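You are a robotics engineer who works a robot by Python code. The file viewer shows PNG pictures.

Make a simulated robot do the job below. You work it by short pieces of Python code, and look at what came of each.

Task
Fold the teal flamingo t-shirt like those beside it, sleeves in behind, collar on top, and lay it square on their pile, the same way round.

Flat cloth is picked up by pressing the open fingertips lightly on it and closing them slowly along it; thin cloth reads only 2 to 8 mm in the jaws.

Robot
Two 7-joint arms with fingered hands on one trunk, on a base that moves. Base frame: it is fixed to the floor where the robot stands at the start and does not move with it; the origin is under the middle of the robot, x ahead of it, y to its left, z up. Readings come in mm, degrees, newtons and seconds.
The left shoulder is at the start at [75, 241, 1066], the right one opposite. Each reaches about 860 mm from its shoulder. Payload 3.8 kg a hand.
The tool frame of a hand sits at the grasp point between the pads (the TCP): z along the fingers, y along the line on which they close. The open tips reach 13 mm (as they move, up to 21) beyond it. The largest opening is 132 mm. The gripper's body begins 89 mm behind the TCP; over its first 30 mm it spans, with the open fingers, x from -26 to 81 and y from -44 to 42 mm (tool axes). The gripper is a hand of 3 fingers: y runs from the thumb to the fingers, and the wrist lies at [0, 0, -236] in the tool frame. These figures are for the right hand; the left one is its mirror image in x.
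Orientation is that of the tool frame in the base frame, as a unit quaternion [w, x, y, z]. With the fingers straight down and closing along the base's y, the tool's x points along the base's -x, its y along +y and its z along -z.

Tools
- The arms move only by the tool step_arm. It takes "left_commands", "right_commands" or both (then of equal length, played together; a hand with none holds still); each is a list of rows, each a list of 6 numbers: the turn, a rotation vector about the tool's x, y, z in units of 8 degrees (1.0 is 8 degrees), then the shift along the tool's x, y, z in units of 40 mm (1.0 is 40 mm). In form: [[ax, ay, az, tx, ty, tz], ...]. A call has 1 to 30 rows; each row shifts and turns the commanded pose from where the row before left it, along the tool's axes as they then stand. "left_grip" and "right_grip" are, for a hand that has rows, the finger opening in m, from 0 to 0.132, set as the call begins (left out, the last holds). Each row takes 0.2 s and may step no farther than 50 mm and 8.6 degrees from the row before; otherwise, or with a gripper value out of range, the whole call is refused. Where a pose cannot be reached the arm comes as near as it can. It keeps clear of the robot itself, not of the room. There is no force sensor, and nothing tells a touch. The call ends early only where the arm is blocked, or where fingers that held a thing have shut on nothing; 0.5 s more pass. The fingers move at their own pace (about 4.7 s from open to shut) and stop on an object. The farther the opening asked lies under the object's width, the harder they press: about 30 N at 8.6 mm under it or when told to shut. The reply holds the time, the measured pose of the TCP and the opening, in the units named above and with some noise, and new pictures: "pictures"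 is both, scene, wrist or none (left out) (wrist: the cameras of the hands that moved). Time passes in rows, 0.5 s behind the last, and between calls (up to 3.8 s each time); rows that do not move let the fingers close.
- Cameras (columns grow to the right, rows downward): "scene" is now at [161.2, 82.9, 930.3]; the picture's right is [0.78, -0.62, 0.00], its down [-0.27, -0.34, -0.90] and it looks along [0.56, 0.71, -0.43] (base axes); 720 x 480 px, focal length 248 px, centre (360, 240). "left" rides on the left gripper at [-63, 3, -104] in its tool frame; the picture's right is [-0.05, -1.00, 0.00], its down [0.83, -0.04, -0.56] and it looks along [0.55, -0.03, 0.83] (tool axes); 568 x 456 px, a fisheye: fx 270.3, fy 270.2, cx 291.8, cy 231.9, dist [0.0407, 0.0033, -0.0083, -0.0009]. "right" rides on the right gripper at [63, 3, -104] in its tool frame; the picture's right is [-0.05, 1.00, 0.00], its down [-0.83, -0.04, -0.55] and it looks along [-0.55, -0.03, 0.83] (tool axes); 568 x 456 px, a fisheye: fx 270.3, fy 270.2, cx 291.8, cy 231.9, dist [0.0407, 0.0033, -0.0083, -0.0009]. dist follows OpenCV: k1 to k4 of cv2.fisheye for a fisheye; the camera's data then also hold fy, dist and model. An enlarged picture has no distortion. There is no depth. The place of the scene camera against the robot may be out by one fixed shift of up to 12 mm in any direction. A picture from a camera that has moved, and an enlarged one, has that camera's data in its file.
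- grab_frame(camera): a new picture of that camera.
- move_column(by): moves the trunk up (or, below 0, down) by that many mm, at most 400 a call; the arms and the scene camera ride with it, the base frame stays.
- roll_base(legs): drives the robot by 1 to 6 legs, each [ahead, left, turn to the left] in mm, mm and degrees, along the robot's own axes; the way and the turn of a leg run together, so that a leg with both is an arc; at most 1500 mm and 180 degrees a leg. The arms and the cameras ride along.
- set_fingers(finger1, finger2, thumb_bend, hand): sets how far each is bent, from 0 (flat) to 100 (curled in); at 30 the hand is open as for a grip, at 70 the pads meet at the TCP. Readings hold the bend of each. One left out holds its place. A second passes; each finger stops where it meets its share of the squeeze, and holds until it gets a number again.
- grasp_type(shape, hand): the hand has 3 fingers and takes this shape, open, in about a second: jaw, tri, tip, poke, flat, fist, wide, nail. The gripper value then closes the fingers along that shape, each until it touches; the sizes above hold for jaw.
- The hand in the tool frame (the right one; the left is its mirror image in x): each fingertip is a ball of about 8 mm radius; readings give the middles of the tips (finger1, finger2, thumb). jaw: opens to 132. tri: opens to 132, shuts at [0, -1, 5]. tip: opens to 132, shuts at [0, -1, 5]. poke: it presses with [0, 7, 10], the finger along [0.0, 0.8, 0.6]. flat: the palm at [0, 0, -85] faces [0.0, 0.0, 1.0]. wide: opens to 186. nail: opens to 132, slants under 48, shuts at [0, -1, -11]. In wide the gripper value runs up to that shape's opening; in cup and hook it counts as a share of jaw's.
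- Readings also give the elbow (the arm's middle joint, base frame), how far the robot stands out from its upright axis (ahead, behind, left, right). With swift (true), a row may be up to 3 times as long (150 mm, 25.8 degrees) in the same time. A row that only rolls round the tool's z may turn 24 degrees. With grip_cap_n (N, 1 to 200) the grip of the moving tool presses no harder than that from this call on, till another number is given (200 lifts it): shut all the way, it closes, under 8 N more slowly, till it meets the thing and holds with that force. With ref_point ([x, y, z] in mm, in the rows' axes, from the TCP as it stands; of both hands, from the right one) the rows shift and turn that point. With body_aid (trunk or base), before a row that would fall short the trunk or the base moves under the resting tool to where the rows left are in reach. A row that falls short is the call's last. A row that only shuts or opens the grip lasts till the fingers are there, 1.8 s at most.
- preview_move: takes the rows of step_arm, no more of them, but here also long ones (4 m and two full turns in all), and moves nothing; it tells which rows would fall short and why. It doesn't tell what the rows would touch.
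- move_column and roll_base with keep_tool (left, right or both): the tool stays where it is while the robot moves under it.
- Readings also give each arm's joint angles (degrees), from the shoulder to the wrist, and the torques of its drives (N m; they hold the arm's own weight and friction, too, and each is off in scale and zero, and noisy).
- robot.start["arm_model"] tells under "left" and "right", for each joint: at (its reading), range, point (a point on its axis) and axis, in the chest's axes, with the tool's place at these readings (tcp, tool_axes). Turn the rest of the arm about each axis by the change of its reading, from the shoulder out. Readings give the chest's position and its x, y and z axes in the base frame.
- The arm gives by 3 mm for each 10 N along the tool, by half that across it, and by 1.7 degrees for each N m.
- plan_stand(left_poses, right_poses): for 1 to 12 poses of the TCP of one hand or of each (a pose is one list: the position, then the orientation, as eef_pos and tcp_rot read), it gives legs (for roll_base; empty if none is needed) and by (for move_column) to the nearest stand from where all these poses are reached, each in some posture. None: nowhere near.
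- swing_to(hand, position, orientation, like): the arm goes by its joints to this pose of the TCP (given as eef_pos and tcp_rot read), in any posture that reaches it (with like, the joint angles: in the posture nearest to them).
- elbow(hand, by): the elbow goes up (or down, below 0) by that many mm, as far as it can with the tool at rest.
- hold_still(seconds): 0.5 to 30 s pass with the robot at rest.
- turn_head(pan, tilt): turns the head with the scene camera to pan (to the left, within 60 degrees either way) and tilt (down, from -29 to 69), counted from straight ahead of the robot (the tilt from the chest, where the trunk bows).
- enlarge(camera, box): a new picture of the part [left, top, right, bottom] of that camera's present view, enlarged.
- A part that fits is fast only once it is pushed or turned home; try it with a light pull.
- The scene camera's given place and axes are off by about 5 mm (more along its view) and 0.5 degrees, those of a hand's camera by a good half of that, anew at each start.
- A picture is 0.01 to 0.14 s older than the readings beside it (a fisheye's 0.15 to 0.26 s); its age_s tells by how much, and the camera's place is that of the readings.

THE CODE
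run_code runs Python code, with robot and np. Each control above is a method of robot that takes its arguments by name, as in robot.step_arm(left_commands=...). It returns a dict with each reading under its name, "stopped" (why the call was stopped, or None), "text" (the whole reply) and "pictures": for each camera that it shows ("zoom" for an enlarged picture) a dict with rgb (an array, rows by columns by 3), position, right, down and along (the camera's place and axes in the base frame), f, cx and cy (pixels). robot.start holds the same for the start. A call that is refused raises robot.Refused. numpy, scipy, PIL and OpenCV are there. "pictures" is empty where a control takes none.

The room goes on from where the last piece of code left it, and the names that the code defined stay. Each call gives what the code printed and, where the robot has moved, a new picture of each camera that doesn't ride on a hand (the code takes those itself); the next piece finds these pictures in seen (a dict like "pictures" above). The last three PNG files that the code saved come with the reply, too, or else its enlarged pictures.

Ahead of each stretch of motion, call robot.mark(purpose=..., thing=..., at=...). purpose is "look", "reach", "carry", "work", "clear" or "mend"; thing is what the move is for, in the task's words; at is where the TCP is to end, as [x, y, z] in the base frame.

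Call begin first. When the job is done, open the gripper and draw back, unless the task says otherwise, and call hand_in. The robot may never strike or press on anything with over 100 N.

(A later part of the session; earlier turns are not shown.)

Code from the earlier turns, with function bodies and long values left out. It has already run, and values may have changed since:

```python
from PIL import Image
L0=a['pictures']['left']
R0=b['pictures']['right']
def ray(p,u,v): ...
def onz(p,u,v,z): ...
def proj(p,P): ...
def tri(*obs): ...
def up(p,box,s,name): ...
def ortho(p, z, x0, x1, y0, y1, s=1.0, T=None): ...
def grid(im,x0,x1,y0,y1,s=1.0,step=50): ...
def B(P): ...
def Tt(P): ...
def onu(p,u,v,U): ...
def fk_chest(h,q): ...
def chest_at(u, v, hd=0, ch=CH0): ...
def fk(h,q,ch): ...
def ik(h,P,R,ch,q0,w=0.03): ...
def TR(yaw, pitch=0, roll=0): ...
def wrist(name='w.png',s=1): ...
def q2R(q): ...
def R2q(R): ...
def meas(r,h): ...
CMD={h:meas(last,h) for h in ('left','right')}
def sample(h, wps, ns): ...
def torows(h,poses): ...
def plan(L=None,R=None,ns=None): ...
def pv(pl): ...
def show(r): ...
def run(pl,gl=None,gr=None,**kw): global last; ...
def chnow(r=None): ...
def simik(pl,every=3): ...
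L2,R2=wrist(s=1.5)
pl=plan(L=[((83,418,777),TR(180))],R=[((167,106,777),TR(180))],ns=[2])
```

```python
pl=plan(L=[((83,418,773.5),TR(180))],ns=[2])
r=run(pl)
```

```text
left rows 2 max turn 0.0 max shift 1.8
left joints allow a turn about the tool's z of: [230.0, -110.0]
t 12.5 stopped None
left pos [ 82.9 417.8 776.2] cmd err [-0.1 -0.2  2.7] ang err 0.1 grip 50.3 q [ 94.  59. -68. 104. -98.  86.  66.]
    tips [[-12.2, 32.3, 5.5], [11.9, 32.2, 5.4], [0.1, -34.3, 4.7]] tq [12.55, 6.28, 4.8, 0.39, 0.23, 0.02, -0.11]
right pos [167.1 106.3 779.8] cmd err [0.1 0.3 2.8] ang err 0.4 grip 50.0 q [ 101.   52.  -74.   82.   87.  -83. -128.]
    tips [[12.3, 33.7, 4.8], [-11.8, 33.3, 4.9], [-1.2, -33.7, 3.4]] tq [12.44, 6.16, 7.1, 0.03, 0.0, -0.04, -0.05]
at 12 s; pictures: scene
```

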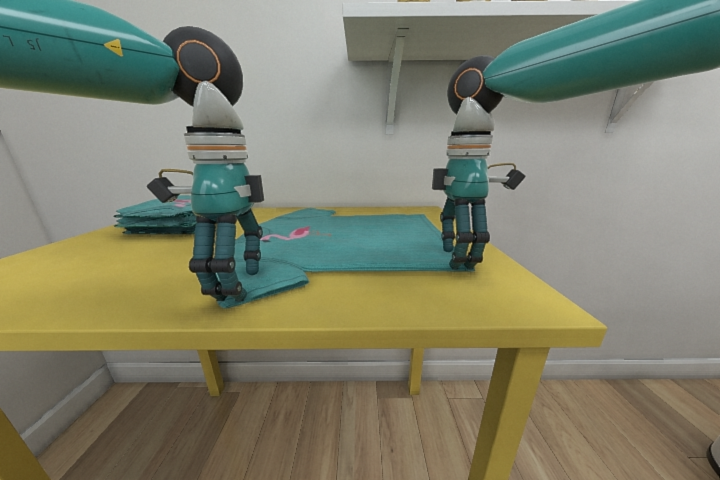

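```python
def hold(n,hs=('left','right')): return {h:([CMD[h]]*n,[[0.]*6]*n) for h in hs}
r=run(hold(4),gl=0,gr=0)
L3,R3=wrist(s=1.5)
Image.fromarray(robot.enlarge(camera='scene',box=[170,200,520,330])['pictures']['zoom']['rgb']).save('z.png')
```

```text
left joints allow a turn about the tool's z of: [230.0, -110.0]
right joints allow a turn about the tool's z of: [300.0, -40.0]
t 16.4 stopped None
left pos [ 83.3 417.6 776.4] cmd err [ 0.3 -0.4  2.9] ang err 0.2 grip 0.0 q [ 94.  59. -68. 104. -98.  86.  66.]
    tips [[-11.6, 3.1, 4.8], [12.2, 5.3, 4.8], [0.4, -9.0, 3.3]] tq [12.13, 7.01, 4.45, 0.51, 0.17, 0.32, -0.11]
right pos [167.2 106.8 780. ] cmd err [0.2 0.8 3. ] ang err 0.4 grip 0.0 q [ 101.   52.  -74.   82.   87.  -83. -128.]
    tips [[11.9, 4.7, 4.8], [-12.1, 5.2, 4.5], [-0.1, -10.2, 4.5]] tq [12.12, 7.17, 7.04, -0.36, -0.2, -0.17, -0.02]
at 16 s; pictures: scene, w.png, z.png
```

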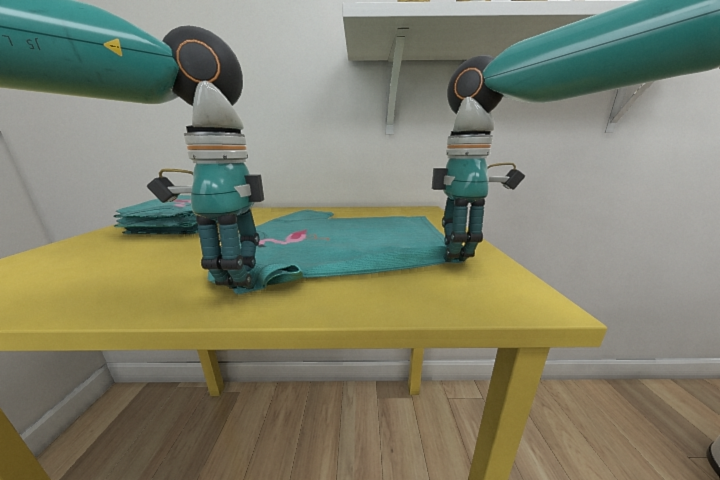

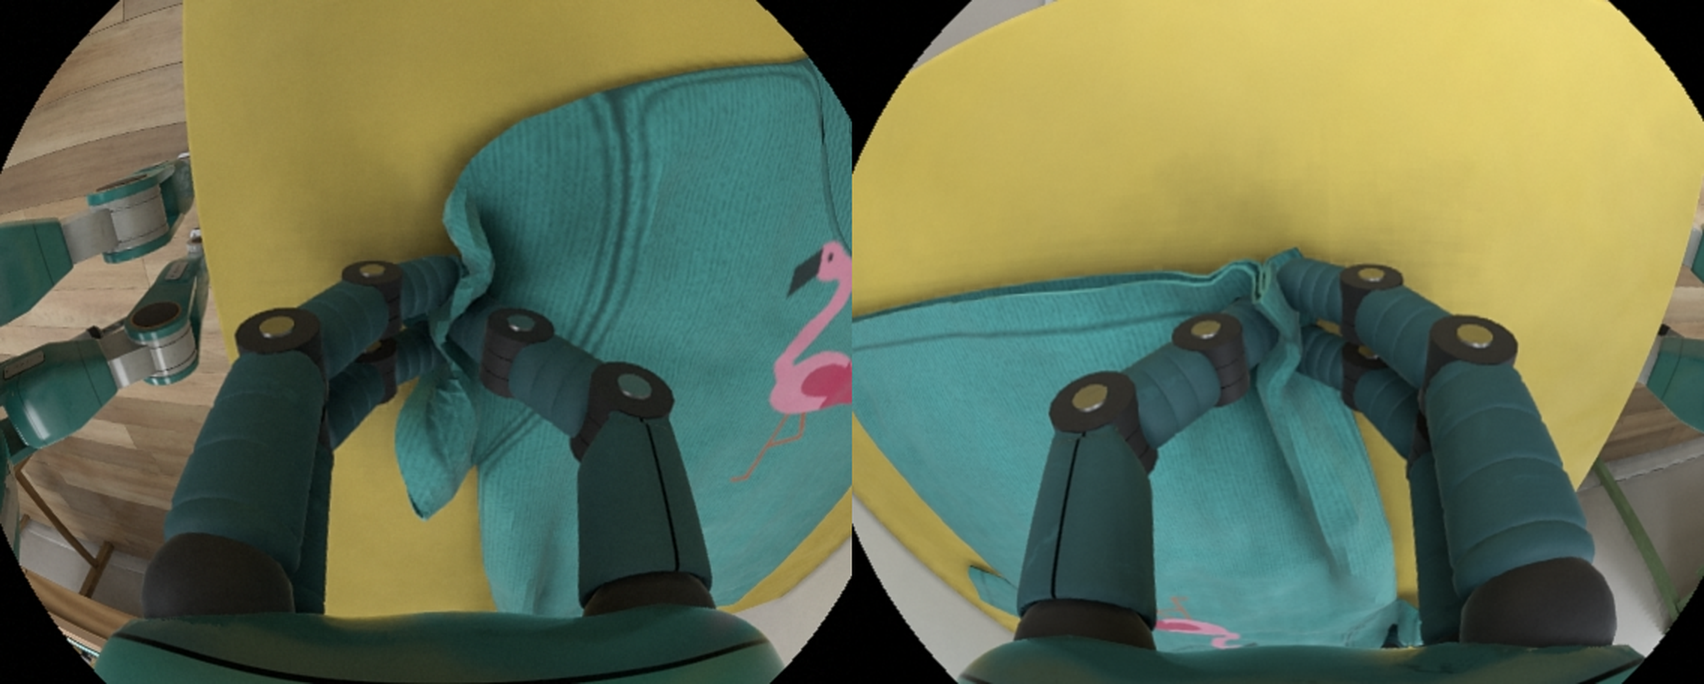

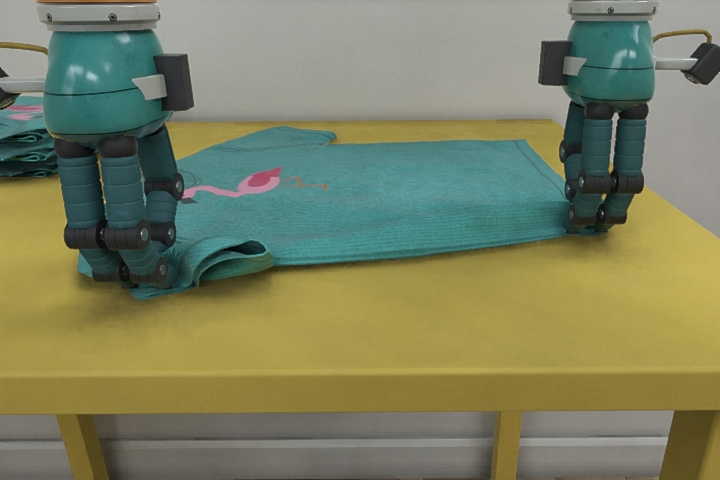

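```python
robot.mark(purpose='work',thing='teal flamingo t-shirt (turn it face down)',at=B([10,416,1240]).tolist())
pl=plan(L=[((80,417,805),TR(180,2)),((65,416,930),TR(180,10))],R=[((163,107,800),TR(180,2)),((130,108,875),TR(180,10))],ns=[2,5])
r=run(pl)
L3,R3=wrist(s=1.5)
```

```text
left rows 7 max turn 1.6 max shift 30.5
right rows 7 max turn 1.6 max shift 19.3
left joints allow a turn about the tool's z of: [240.0, -90.0]
right joints allow a turn about the tool's z of: [290.0, -50.0]
t 18.3 stopped None
left pos [ 64.8 416.1 930.7] cmd err [-0.2  0.1  0.7] ang err 0.3 grip 0.0 q [107.  67. -60. 117. -89.  96.  75.]
    tips [[-11.6, 3.1, 4.8], [12.2, 5.3, 4.8], [0.4, -9.0, 3.3]] tq [14.09, 5.9, 6.07, -0.77, 0.08, 0.27, -0.14]
right pos [129.6 108.2 875.4] cmd err [-0.4  0.2  0.4] ang err 0.4 grip 0.0 q [ 107.   63.  -71.  104.   86.  -86. -114.]
    tips [[11.5, 4.6, 4.3], [-12.1, 5.2, 4.5], [0.0, -9.0, 4.0]] tq [13.01, 6.11, 9.38, -1.32, -0.13, -0.17, -0.06]
at 18 s; pictures: scene, w.png
```

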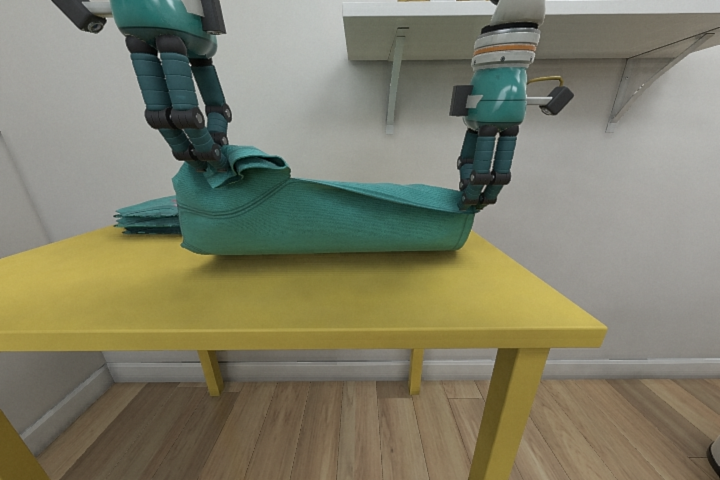

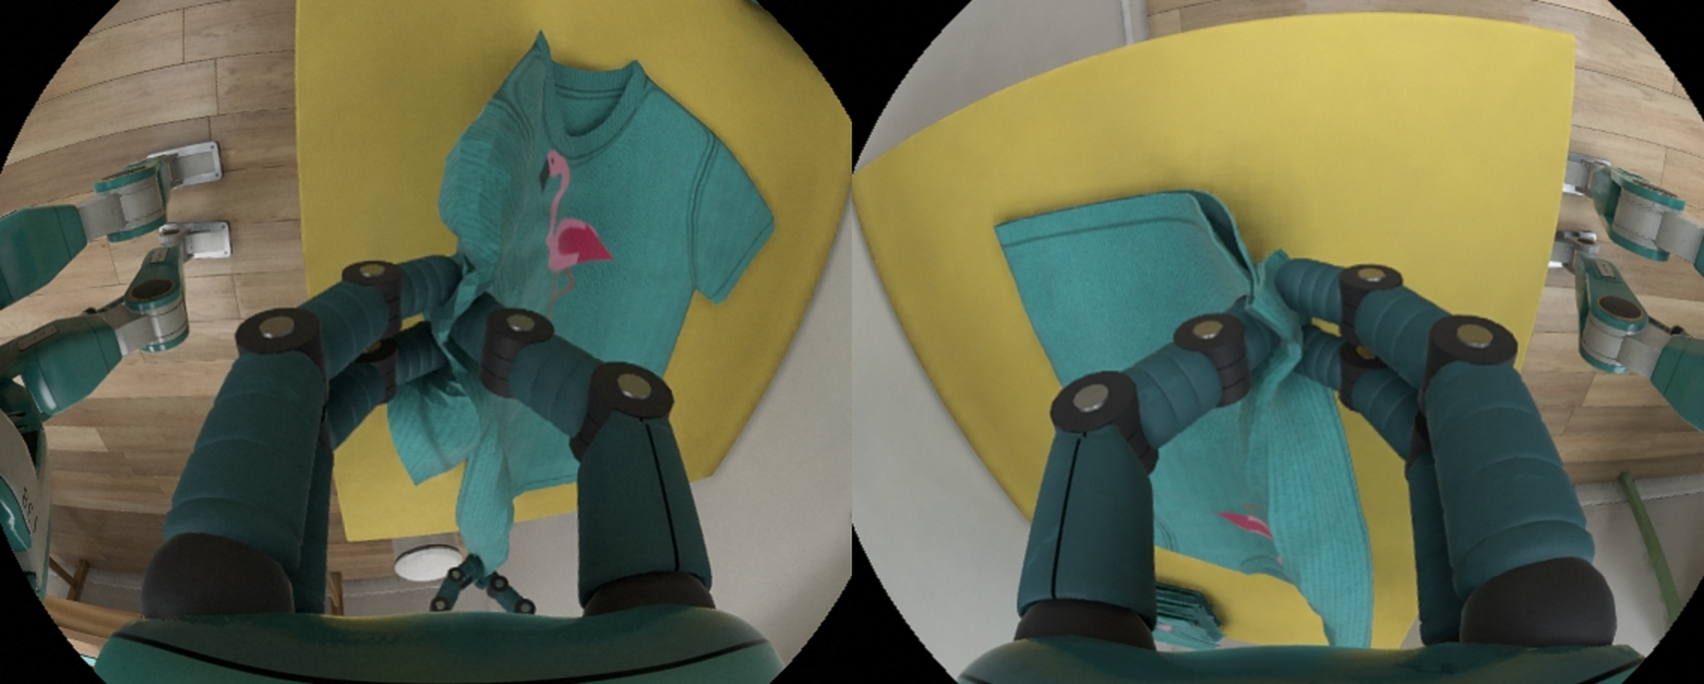

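```python
pl=plan(L=[((35,416,1090),TR(180,22)),((15,416,1205),TR(180,32)),((10,416,1240),TR(180,35))],R=[((60,108,1015),TR(180,22)),((20,108,1124),TR(180,32)),((10,108,1157),TR(180,35))],ns=[6,5,3])
p=pv(pl)
if 'every row is in reach' in p['text']:
    r=run(pl)
    L3,R3=wrist(s=1.5)
```

```text
left rows 14 max turn 2.0 max shift 28.9
right rows 14 max turn 2.0 max shift 27.5
every row is in reach
left fingertips at the last pose, as now bent (base frame): [[349.0, 512.0, 1234.0], [352.0, 488.0, 1233.0], [360.0, 502.0, 1242.0]]
right fingertips at the last pose, as now bent (base frame): [[416.0, 187.0, 1151.0], [410.0, 210.0, 1150.0], [424.0, 201.0, 1159.0]]
left joints allow a turn about the tool's z of: [240.0, -100.0]
right joints allow a turn about the tool's z of: [270.0, -70.0]
t 22.0 stopped None
left pos [  10.3  415.9 1240.5] cmd err [ 0.3 -0.1  0.5] ang err 0.2 grip 0.0 q [152.  72. -61. 110. -75. 110.  75.]
    tips [[-11.6, 3.1, 4.8], [12.6, 4.7, 4.8], [0.4, -9.0, 3.3]] tq [9.96, 1.4, 3.98, -2.97, -0.58, 0.0, -0.08]
right pos [   9.2  108.7 1157.1] cmd err [-0.8  0.7  0.1] ang err 0.2 grip 0.0 q [ 141.   76.  -58.  125.  102. -104.  -98.]
    tips [[11.5, 4.6, 4.3], [-11.4, 3.8, 5.1], [0.0, -9.0, 4.0]] tq [8.15, 0.14, 6.4, -4.48, -0.71, -0.04, -0.07]
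at 22 s; pictures: scene, w.png
```

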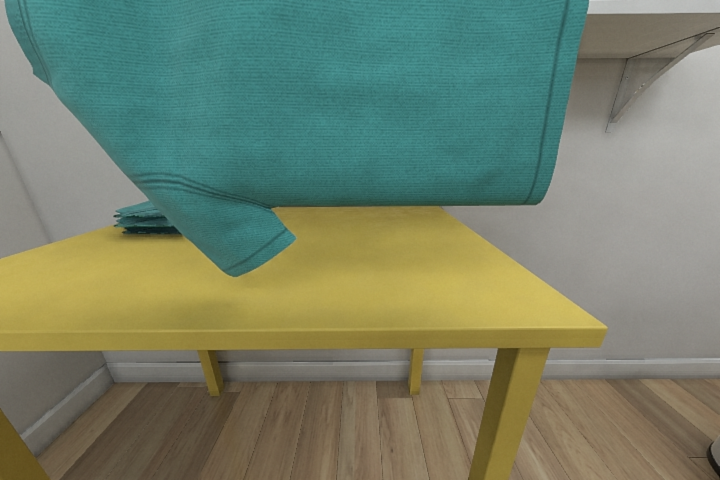

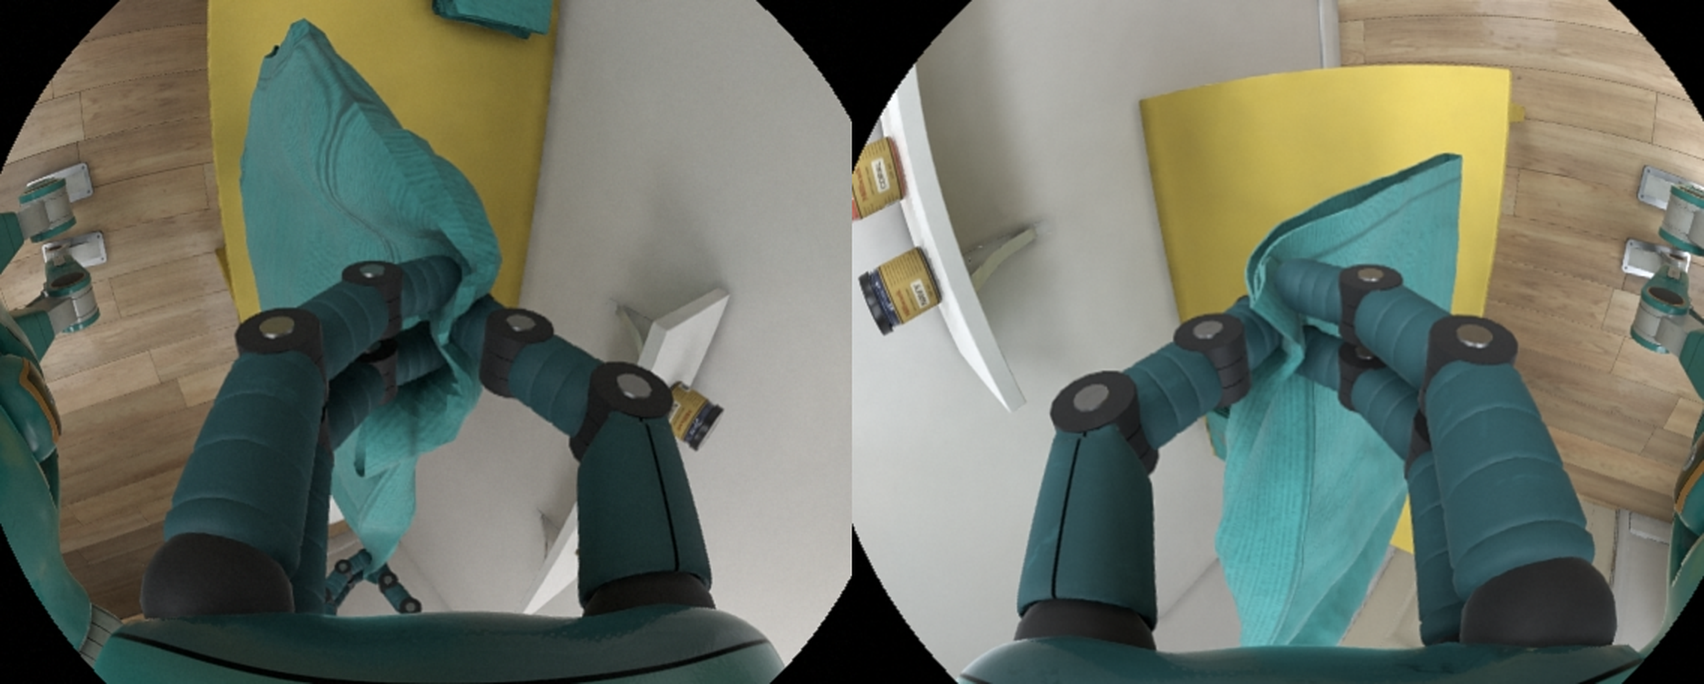

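```python
S3=seen['scene']
X,e=tri((S3,540,205),(R3,400,103)); print('hem low corner',Tt(X),e)
for U in (0,20,40): print(U,'tip',onu(S3,236,276,U),'armpit',onu(S3,274,207,U),'neck',onu(S3,34,74,U))
X,e=tri((S3,34,74),(L3,183,31)); print('neck',Tt(X),e)
```

```text
hem low corner [ 30.3  83.7 888.9] [0.1, 0.1]
0 tip [  0.  384.5 825.3] armpit [  0.  339.4 893.4] neck [ -0.  505.7 993.6]
20 tip [ 20.  395.7 814.6] armpit [ 20.  346.5 889.1] neck [ 20.  528.2 998.6]
40 tip [ 40.  406.9 803.8] armpit [ 40.  353.5 884.7] neck [  40.   550.7 1003.5]
neck [ 25.5 527.6 999.5] [4.6, 4.6]
at 22 s; pictures: none, as the robot has not moved
```

```python
def pair(u,z,p,d=83,vl=416,vr=108,du=0): return ((u+du,vl,z),TR(180,p)),((u,vr,z-d),TR(180,p))
w=[pair(-15,1200,35),pair(18,1178,35),pair(130,1072,35),pair(270,940,35)]
pl=plan(L=[x[0] for x in w],R=[x[1] for x in w],ns=[3,2,7,9])
p=pv(pl)
if 'every row is in reach' in p['text']:
    r=run(pl)
    L3,R3=wrist(s=1.5)
    Image.fromarray(np.hstack([grid(ortho(L3,768,-50,500,0,650,T=B),-50,500,0,650),grid(ortho(R3,768,-50,500,0,650,T=B),-50,500,0,650)])).save('o2.png')
```

```text
left rows 21 max turn 0.0 max shift 23.4
right rows 21 max turn 0.0 max shift 23.4
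every row is in reach
left fingertips at the last pose, as now bent (base frame): [[603.0, 566.0, 934.0], [607.0, 542.0, 934.0], [614.0, 556.0, 941.0]]
right fingertips at the last pose, as now bent (base frame): [[671.0, 241.0, 851.0], [666.0, 264.0, 851.0], [678.0, 255.0, 859.0]]
left joints allow a turn about the tool's z of: [240.0, -110.0]
right joints allow a turn about the tool's z of: [360.0, -60.0]
t 27.1 stopped None
left pos [270.8 416.  939.5] cmd err [ 0.8 -0.  -0.5] ang err 0.2 grip 0.0 q [ 116.   60.  -79.   91. -112.   71.   63.]
    tips [[-11.6, 3.1, 4.8], [12.6, 4.7, 4.8], [0.4, -9.0, 3.3]] tq [16.4, 6.36, 6.46, -0.67, -0.45, 0.02, -0.11]
right pos [270.6 108.5 857.1] cmd err [0.6 0.5 0.1] ang err 0.2 grip 0.0 q [ 106.   57.  -78.   92.   59.  -66. -114.]
    tips [[11.5, 4.6, 4.3], [-11.4, 3.8, 5.1], [0.0, -9.0, 4.0]] tq [13.84, 7.24, 9.25, -0.89, -0.78, 0.15, 0.0]
at 27 s; pictures: scene, w.png, o2.png
```

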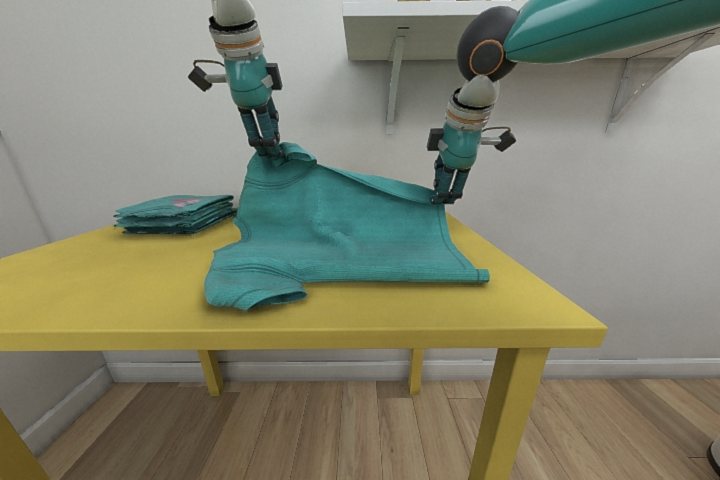

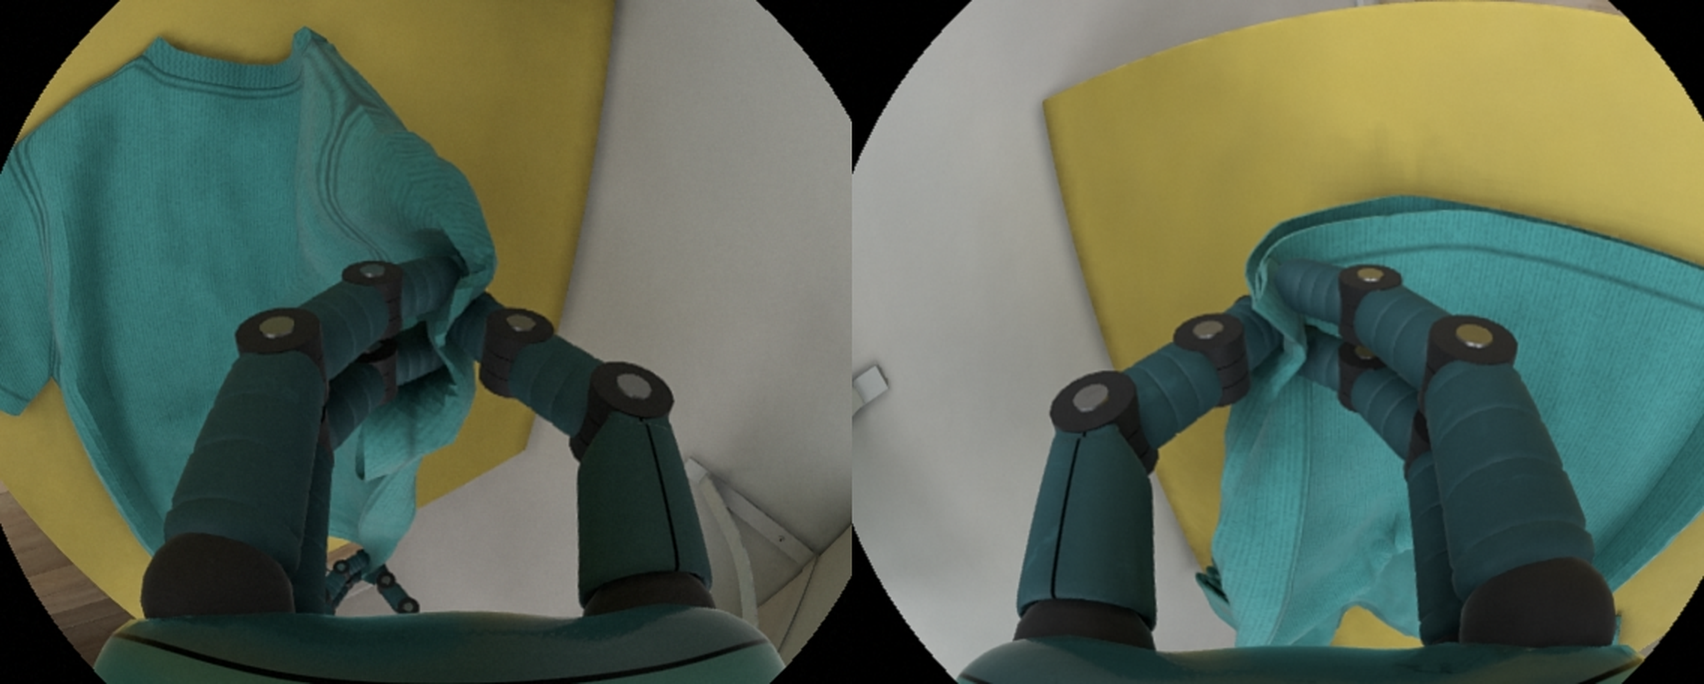

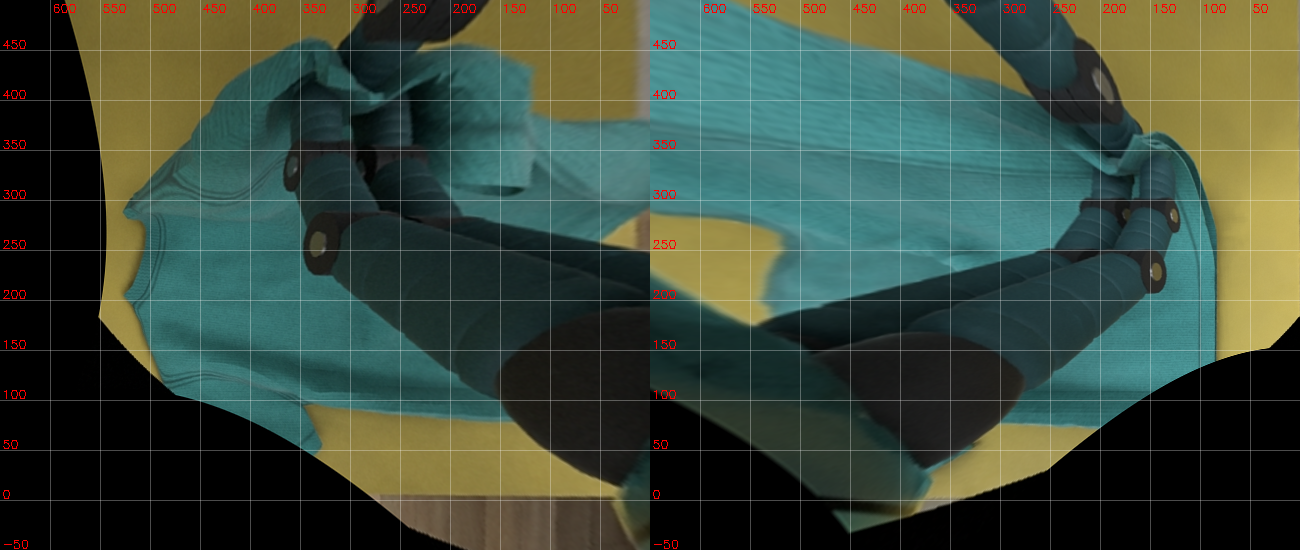

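```python
Za=robot.enlarge(camera='scene',box=[190,240,325,330])['pictures']['zoom']; Image.fromarray(Za['rgb']).resize((1080,720),Image.LANCZOS).save('z.png')
Zb=robot.enlarge(camera='scene',box=[190,130,505,340])['pictures']['zoom']; Image.fromarray(Zb['rgb']).resize((1440,960),Image.LANCZOS).save('z2.png')
Image.fromarray(grid(ortho(Zb,770,-50,350,0,600,s=2,T=B),-50,350,0,600,s=2)).save('o.png')
```

```text
at 28 s; pictures: z.png, z2.png, o.png
```

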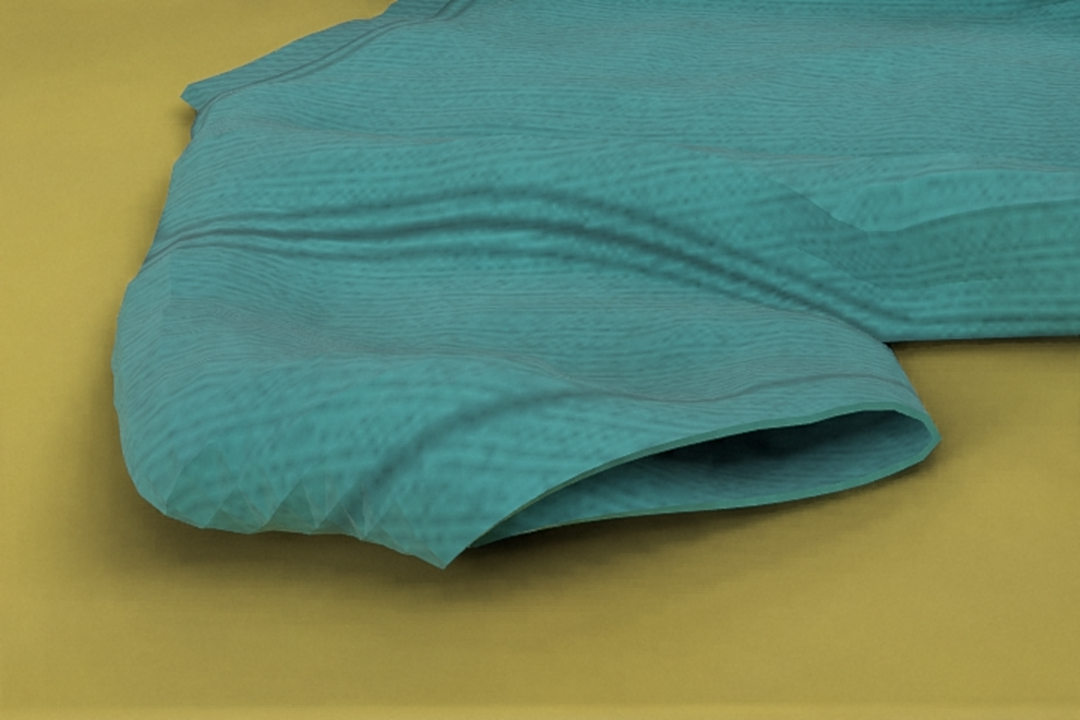

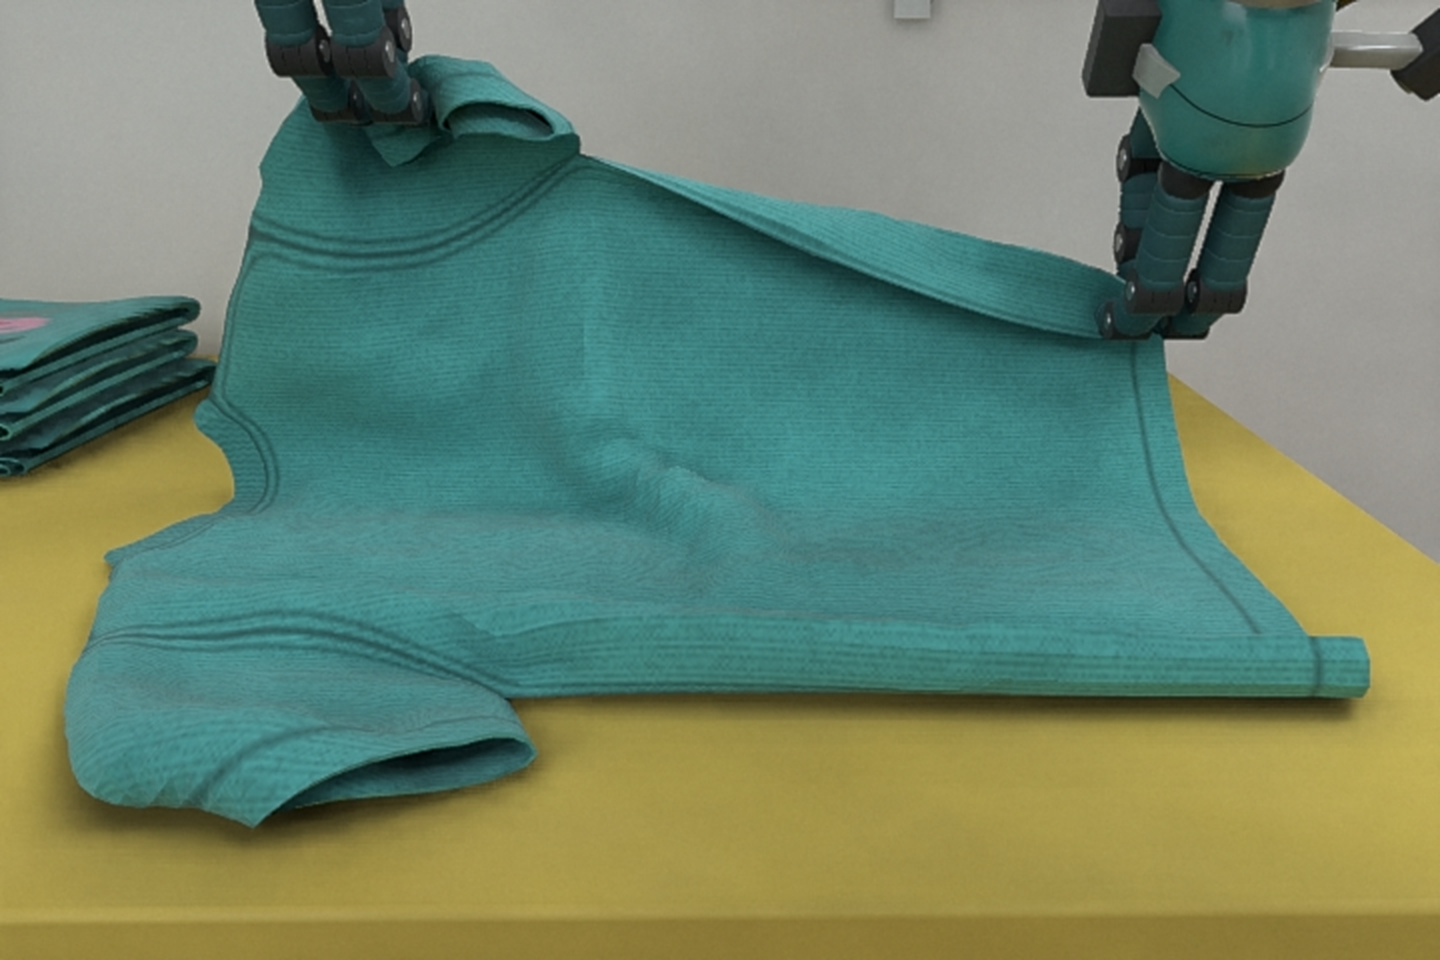

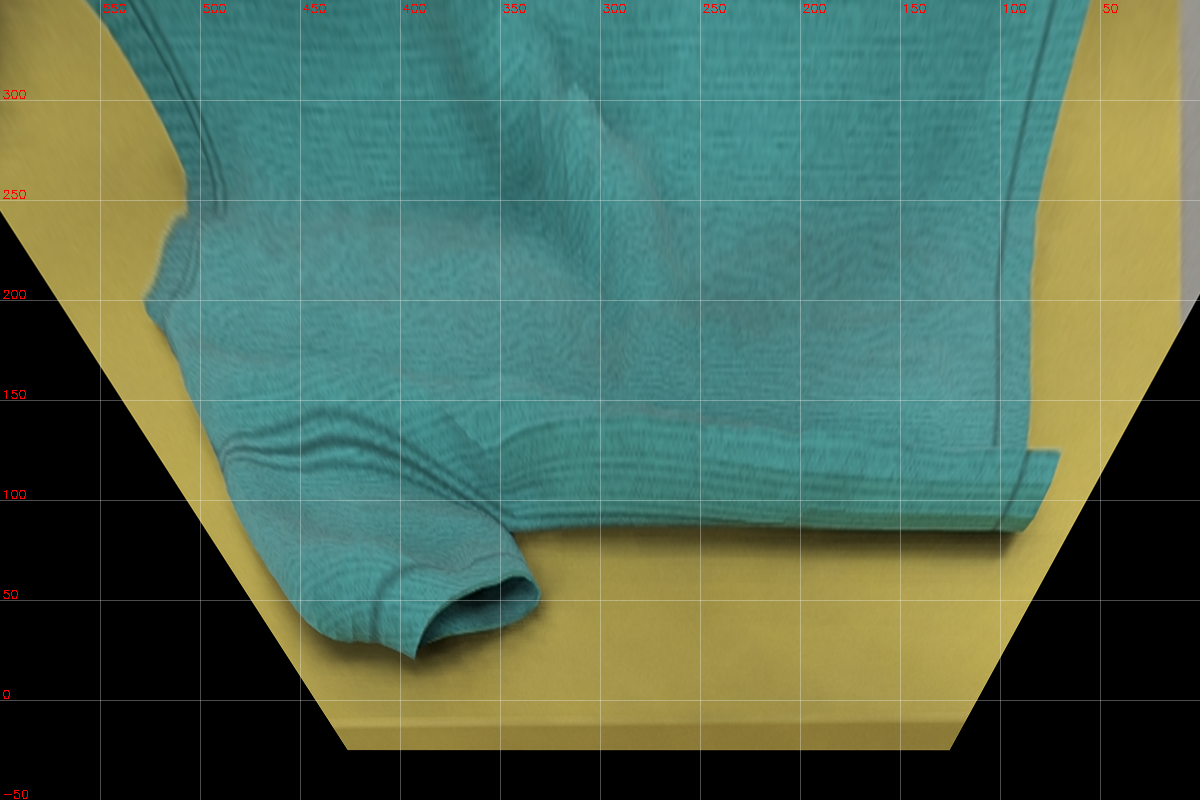

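```python
w=[pair(335,912,38),pair(395,885,40,d=80,du=8)]
pl=plan(L=[x[0] for x in w],R=[x[1] for x in w],ns=[4,4])
p=pv(pl)
def look(box=[170,130,520,350],z=768,U=(-50,560),V=(0,650)):
    global LL,RR,ZZ
    LL,RR=wrist(s=1.5)
    ZZ=robot.enlarge(camera='scene',box=box)['pictures']['zoom']; Image.fromarray(ZZ['rgb']).resize((1260,int(1260*ZZ['rgb'].shape[0]/ZZ['rgb'].shape[1])),Image.LANCZOS).save('z2.png')
    Image.fromarray(np.hstack([grid(ortho(p_,z,*U,*V,T=B),*U,*V) for p_ in (LL,RR,ZZ)])).save('o2.png')
if 'every row is in reach' in p['text']:
    r=run(pl); look()
```

```text
left rows 8 max turn 0.8 max shift 18.5
right rows 8 max turn 0.8 max shift 18.3
every row is in reach
left fingertips at the last pose, as now bent (base frame): [[734.0, 594.0, 879.0], [738.0, 570.0, 879.0], [744.0, 584.0, 887.0]]
right fingertips at the last pose, as now bent (base frame): [[794.0, 267.0, 799.0], [789.0, 290.0, 799.0], [800.0, 281.0, 808.0]]
left joints allow a turn about the tool's z of: [210.0, -130.0]
right joints allow a turn about the tool's z of: [360.0, -40.0]
t 29.6 stopped None
left pos [403.1 416.3 885. ] cmd err [0.1 0.3 0. ] ang err 0.2 grip 0.0 q [ 112.   40.  -79.   50. -112.   54.   43.]
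    tips [[-11.6, 3.1, 4.8], [12.6, 4.7, 4.8], [0.4, -9.0, 3.3]] tq [19.81, 7.5, 4.52, -0.42, -0.42, -0.33, -0.07]
right pos [394.8 108.2 805.1] cmd err [-0.2  0.2  0.1] ang err 0.2 grip 0.0 q [ 104.   38.  -78.   50.   61.  -49. -132.]
    tips [[11.5, 4.6, 4.3], [-11.4, 3.8, 5.1], [0.0, -9.0, 4.0]] tq [16.58, 7.74, 7.05, -0.44, -0.56, 0.39, 0.01]
at 30 s; pictures: scene, w.png, z2.png, o2.png
```

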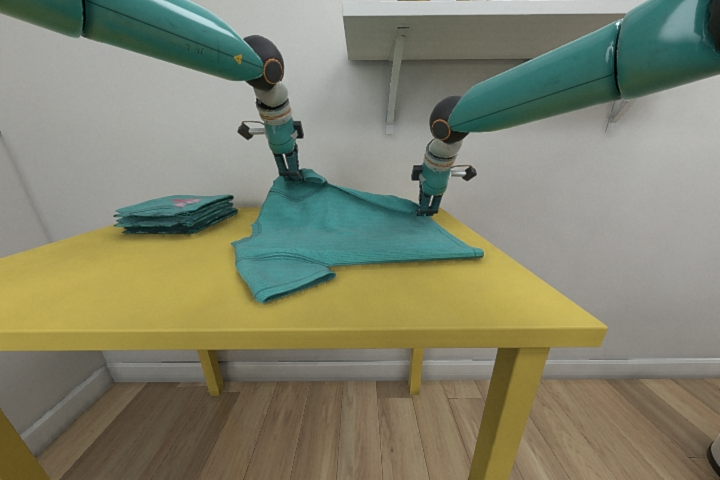

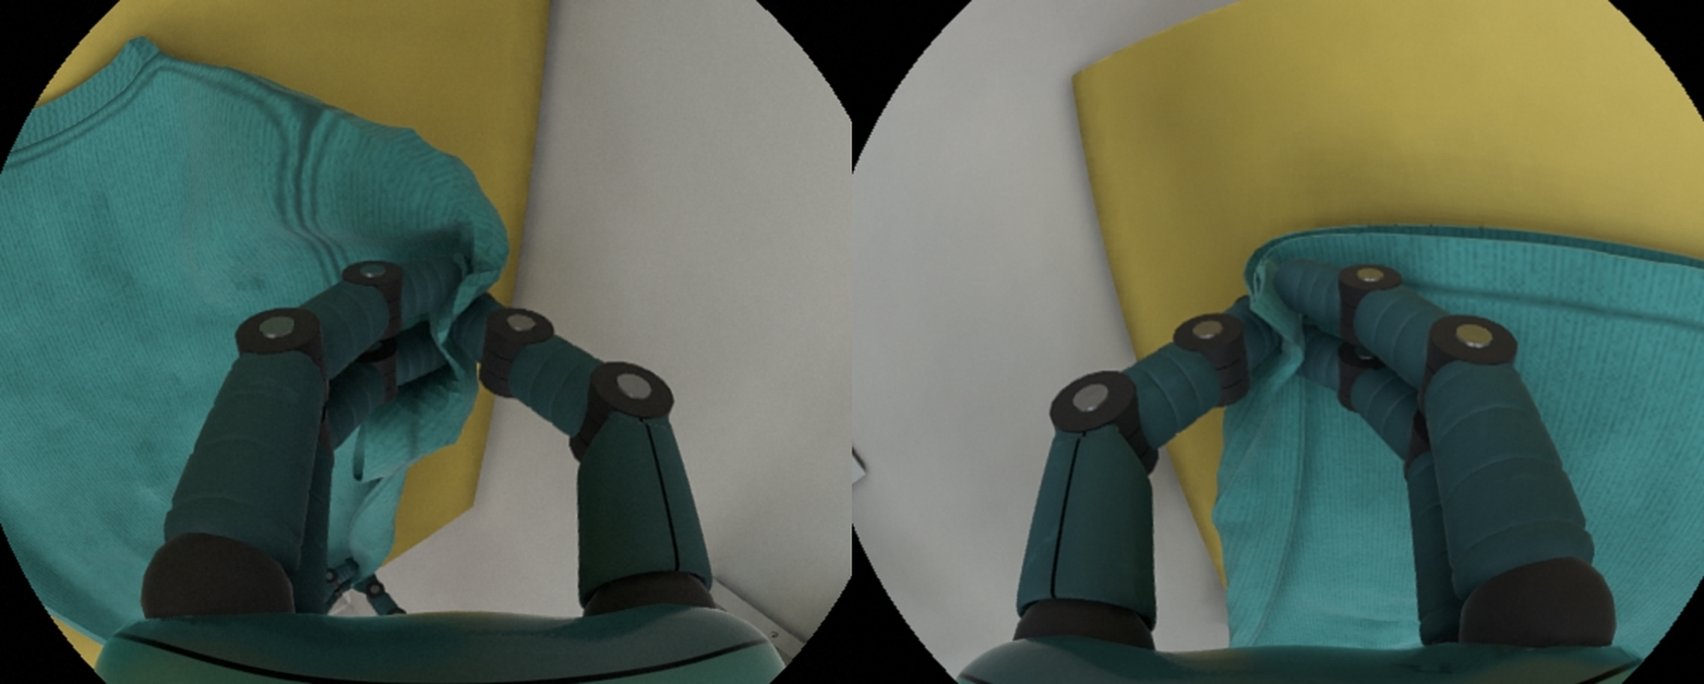

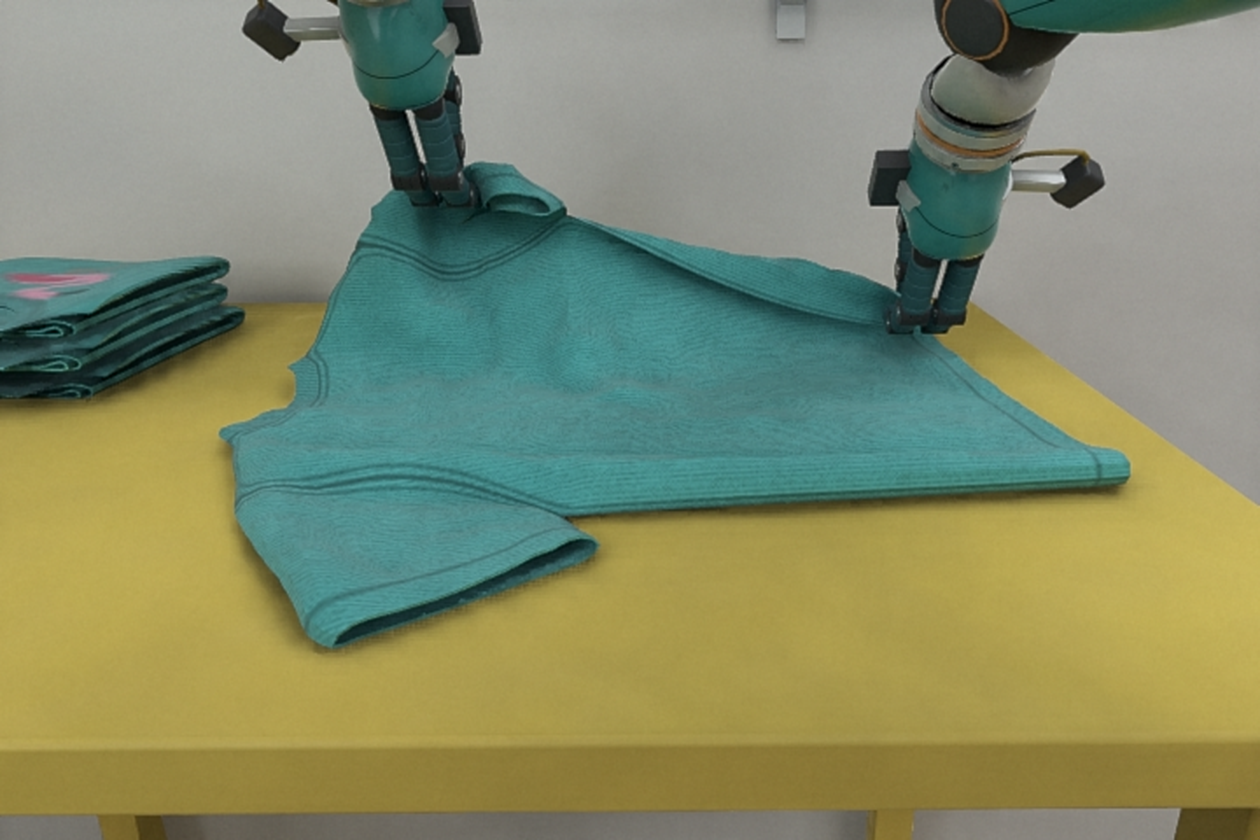

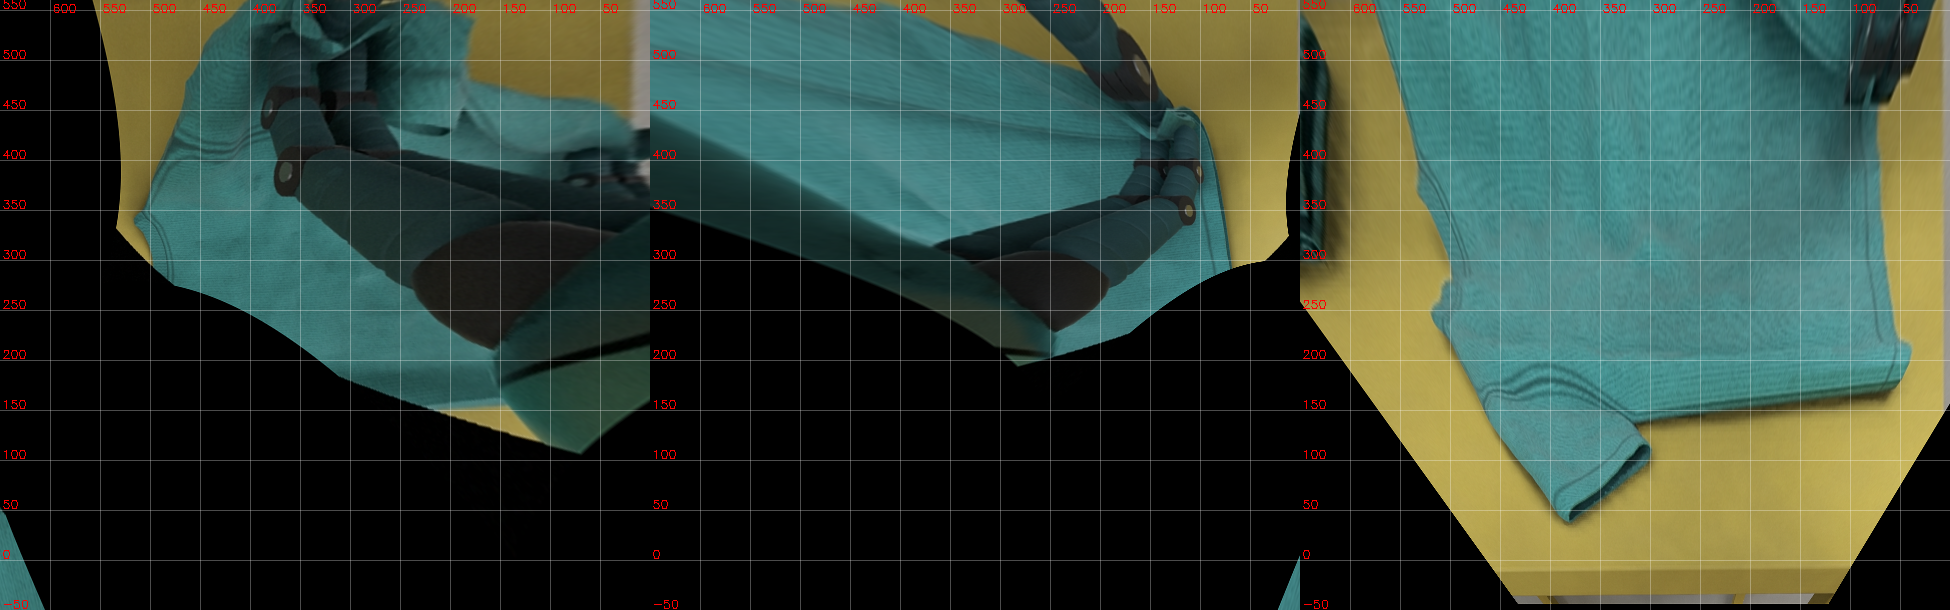

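```python
robot.mark(purpose='work',thing='teal flamingo t-shirt (fold the far side and sleeve in)',at=B([293,403,803]).tolist())
pl=plan(L=[((378,413,862),TR(181,36)),((332,408,836),TR(183,26)),((293,403,803),TR(185,15))],
        R=[((395,105,798),TR(181,38)),((391,101,795),TR(183,33)),((384,98,794),TR(185,29))],ns=[3,3,4])
p=pv(pl)
if 'every row is in reach' in p['text']:
    r=run(pl); look()
```

```text
left rows 10 max turn 3.4 max shift 19.3
right rows 10 max turn 1.8 max shift 3.0
every row is in reach
left fingertips at the last pose, as now bent (base frame): [[625.0, 557.0, 797.0], [631.0, 534.0, 798.0], [639.0, 548.0, 801.0]]
right fingertips at the last pose, as now bent (base frame): [[785.0, 255.0, 788.0], [778.0, 278.0, 787.0], [792.0, 269.0, 795.0]]
left joints allow a turn about the tool's z of: [210.0, -120.0]
right joints allow a turn about the tool's z of: [330.0, -10.0]
t 32.4 stopped None
left pos [293.4 402.5 803.1] cmd err [ 0.4 -0.5  0.1] ang err 0.1 grip 0.0 q [108.  41. -78.  57. -99.  72.  47.]
    tips [[-11.6, 3.1, 4.8], [12.6, 4.7, 4.8], [0.4, -9.0, 3.3]] tq [19.49, 7.08, 5.24, -0.33, 0.01, 0.14, -0.11]
right pos [384.3  98.2 794.2] cmd err [0.3 0.2 0.2] ang err 0.1 grip 0.0 q [ 106.   32.  -74.   34.   74.  -57. -155.]
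    tips [[11.5, 4.6, 4.3], [-11.4, 3.8, 5.1], [0.0, -9.0, 4.0]] tq [17.13, 8.17, 5.16, 0.12, -0.43, 0.31, -0.04]
at 33 s; pictures: scene, w.png, z2.png, o2.png
```

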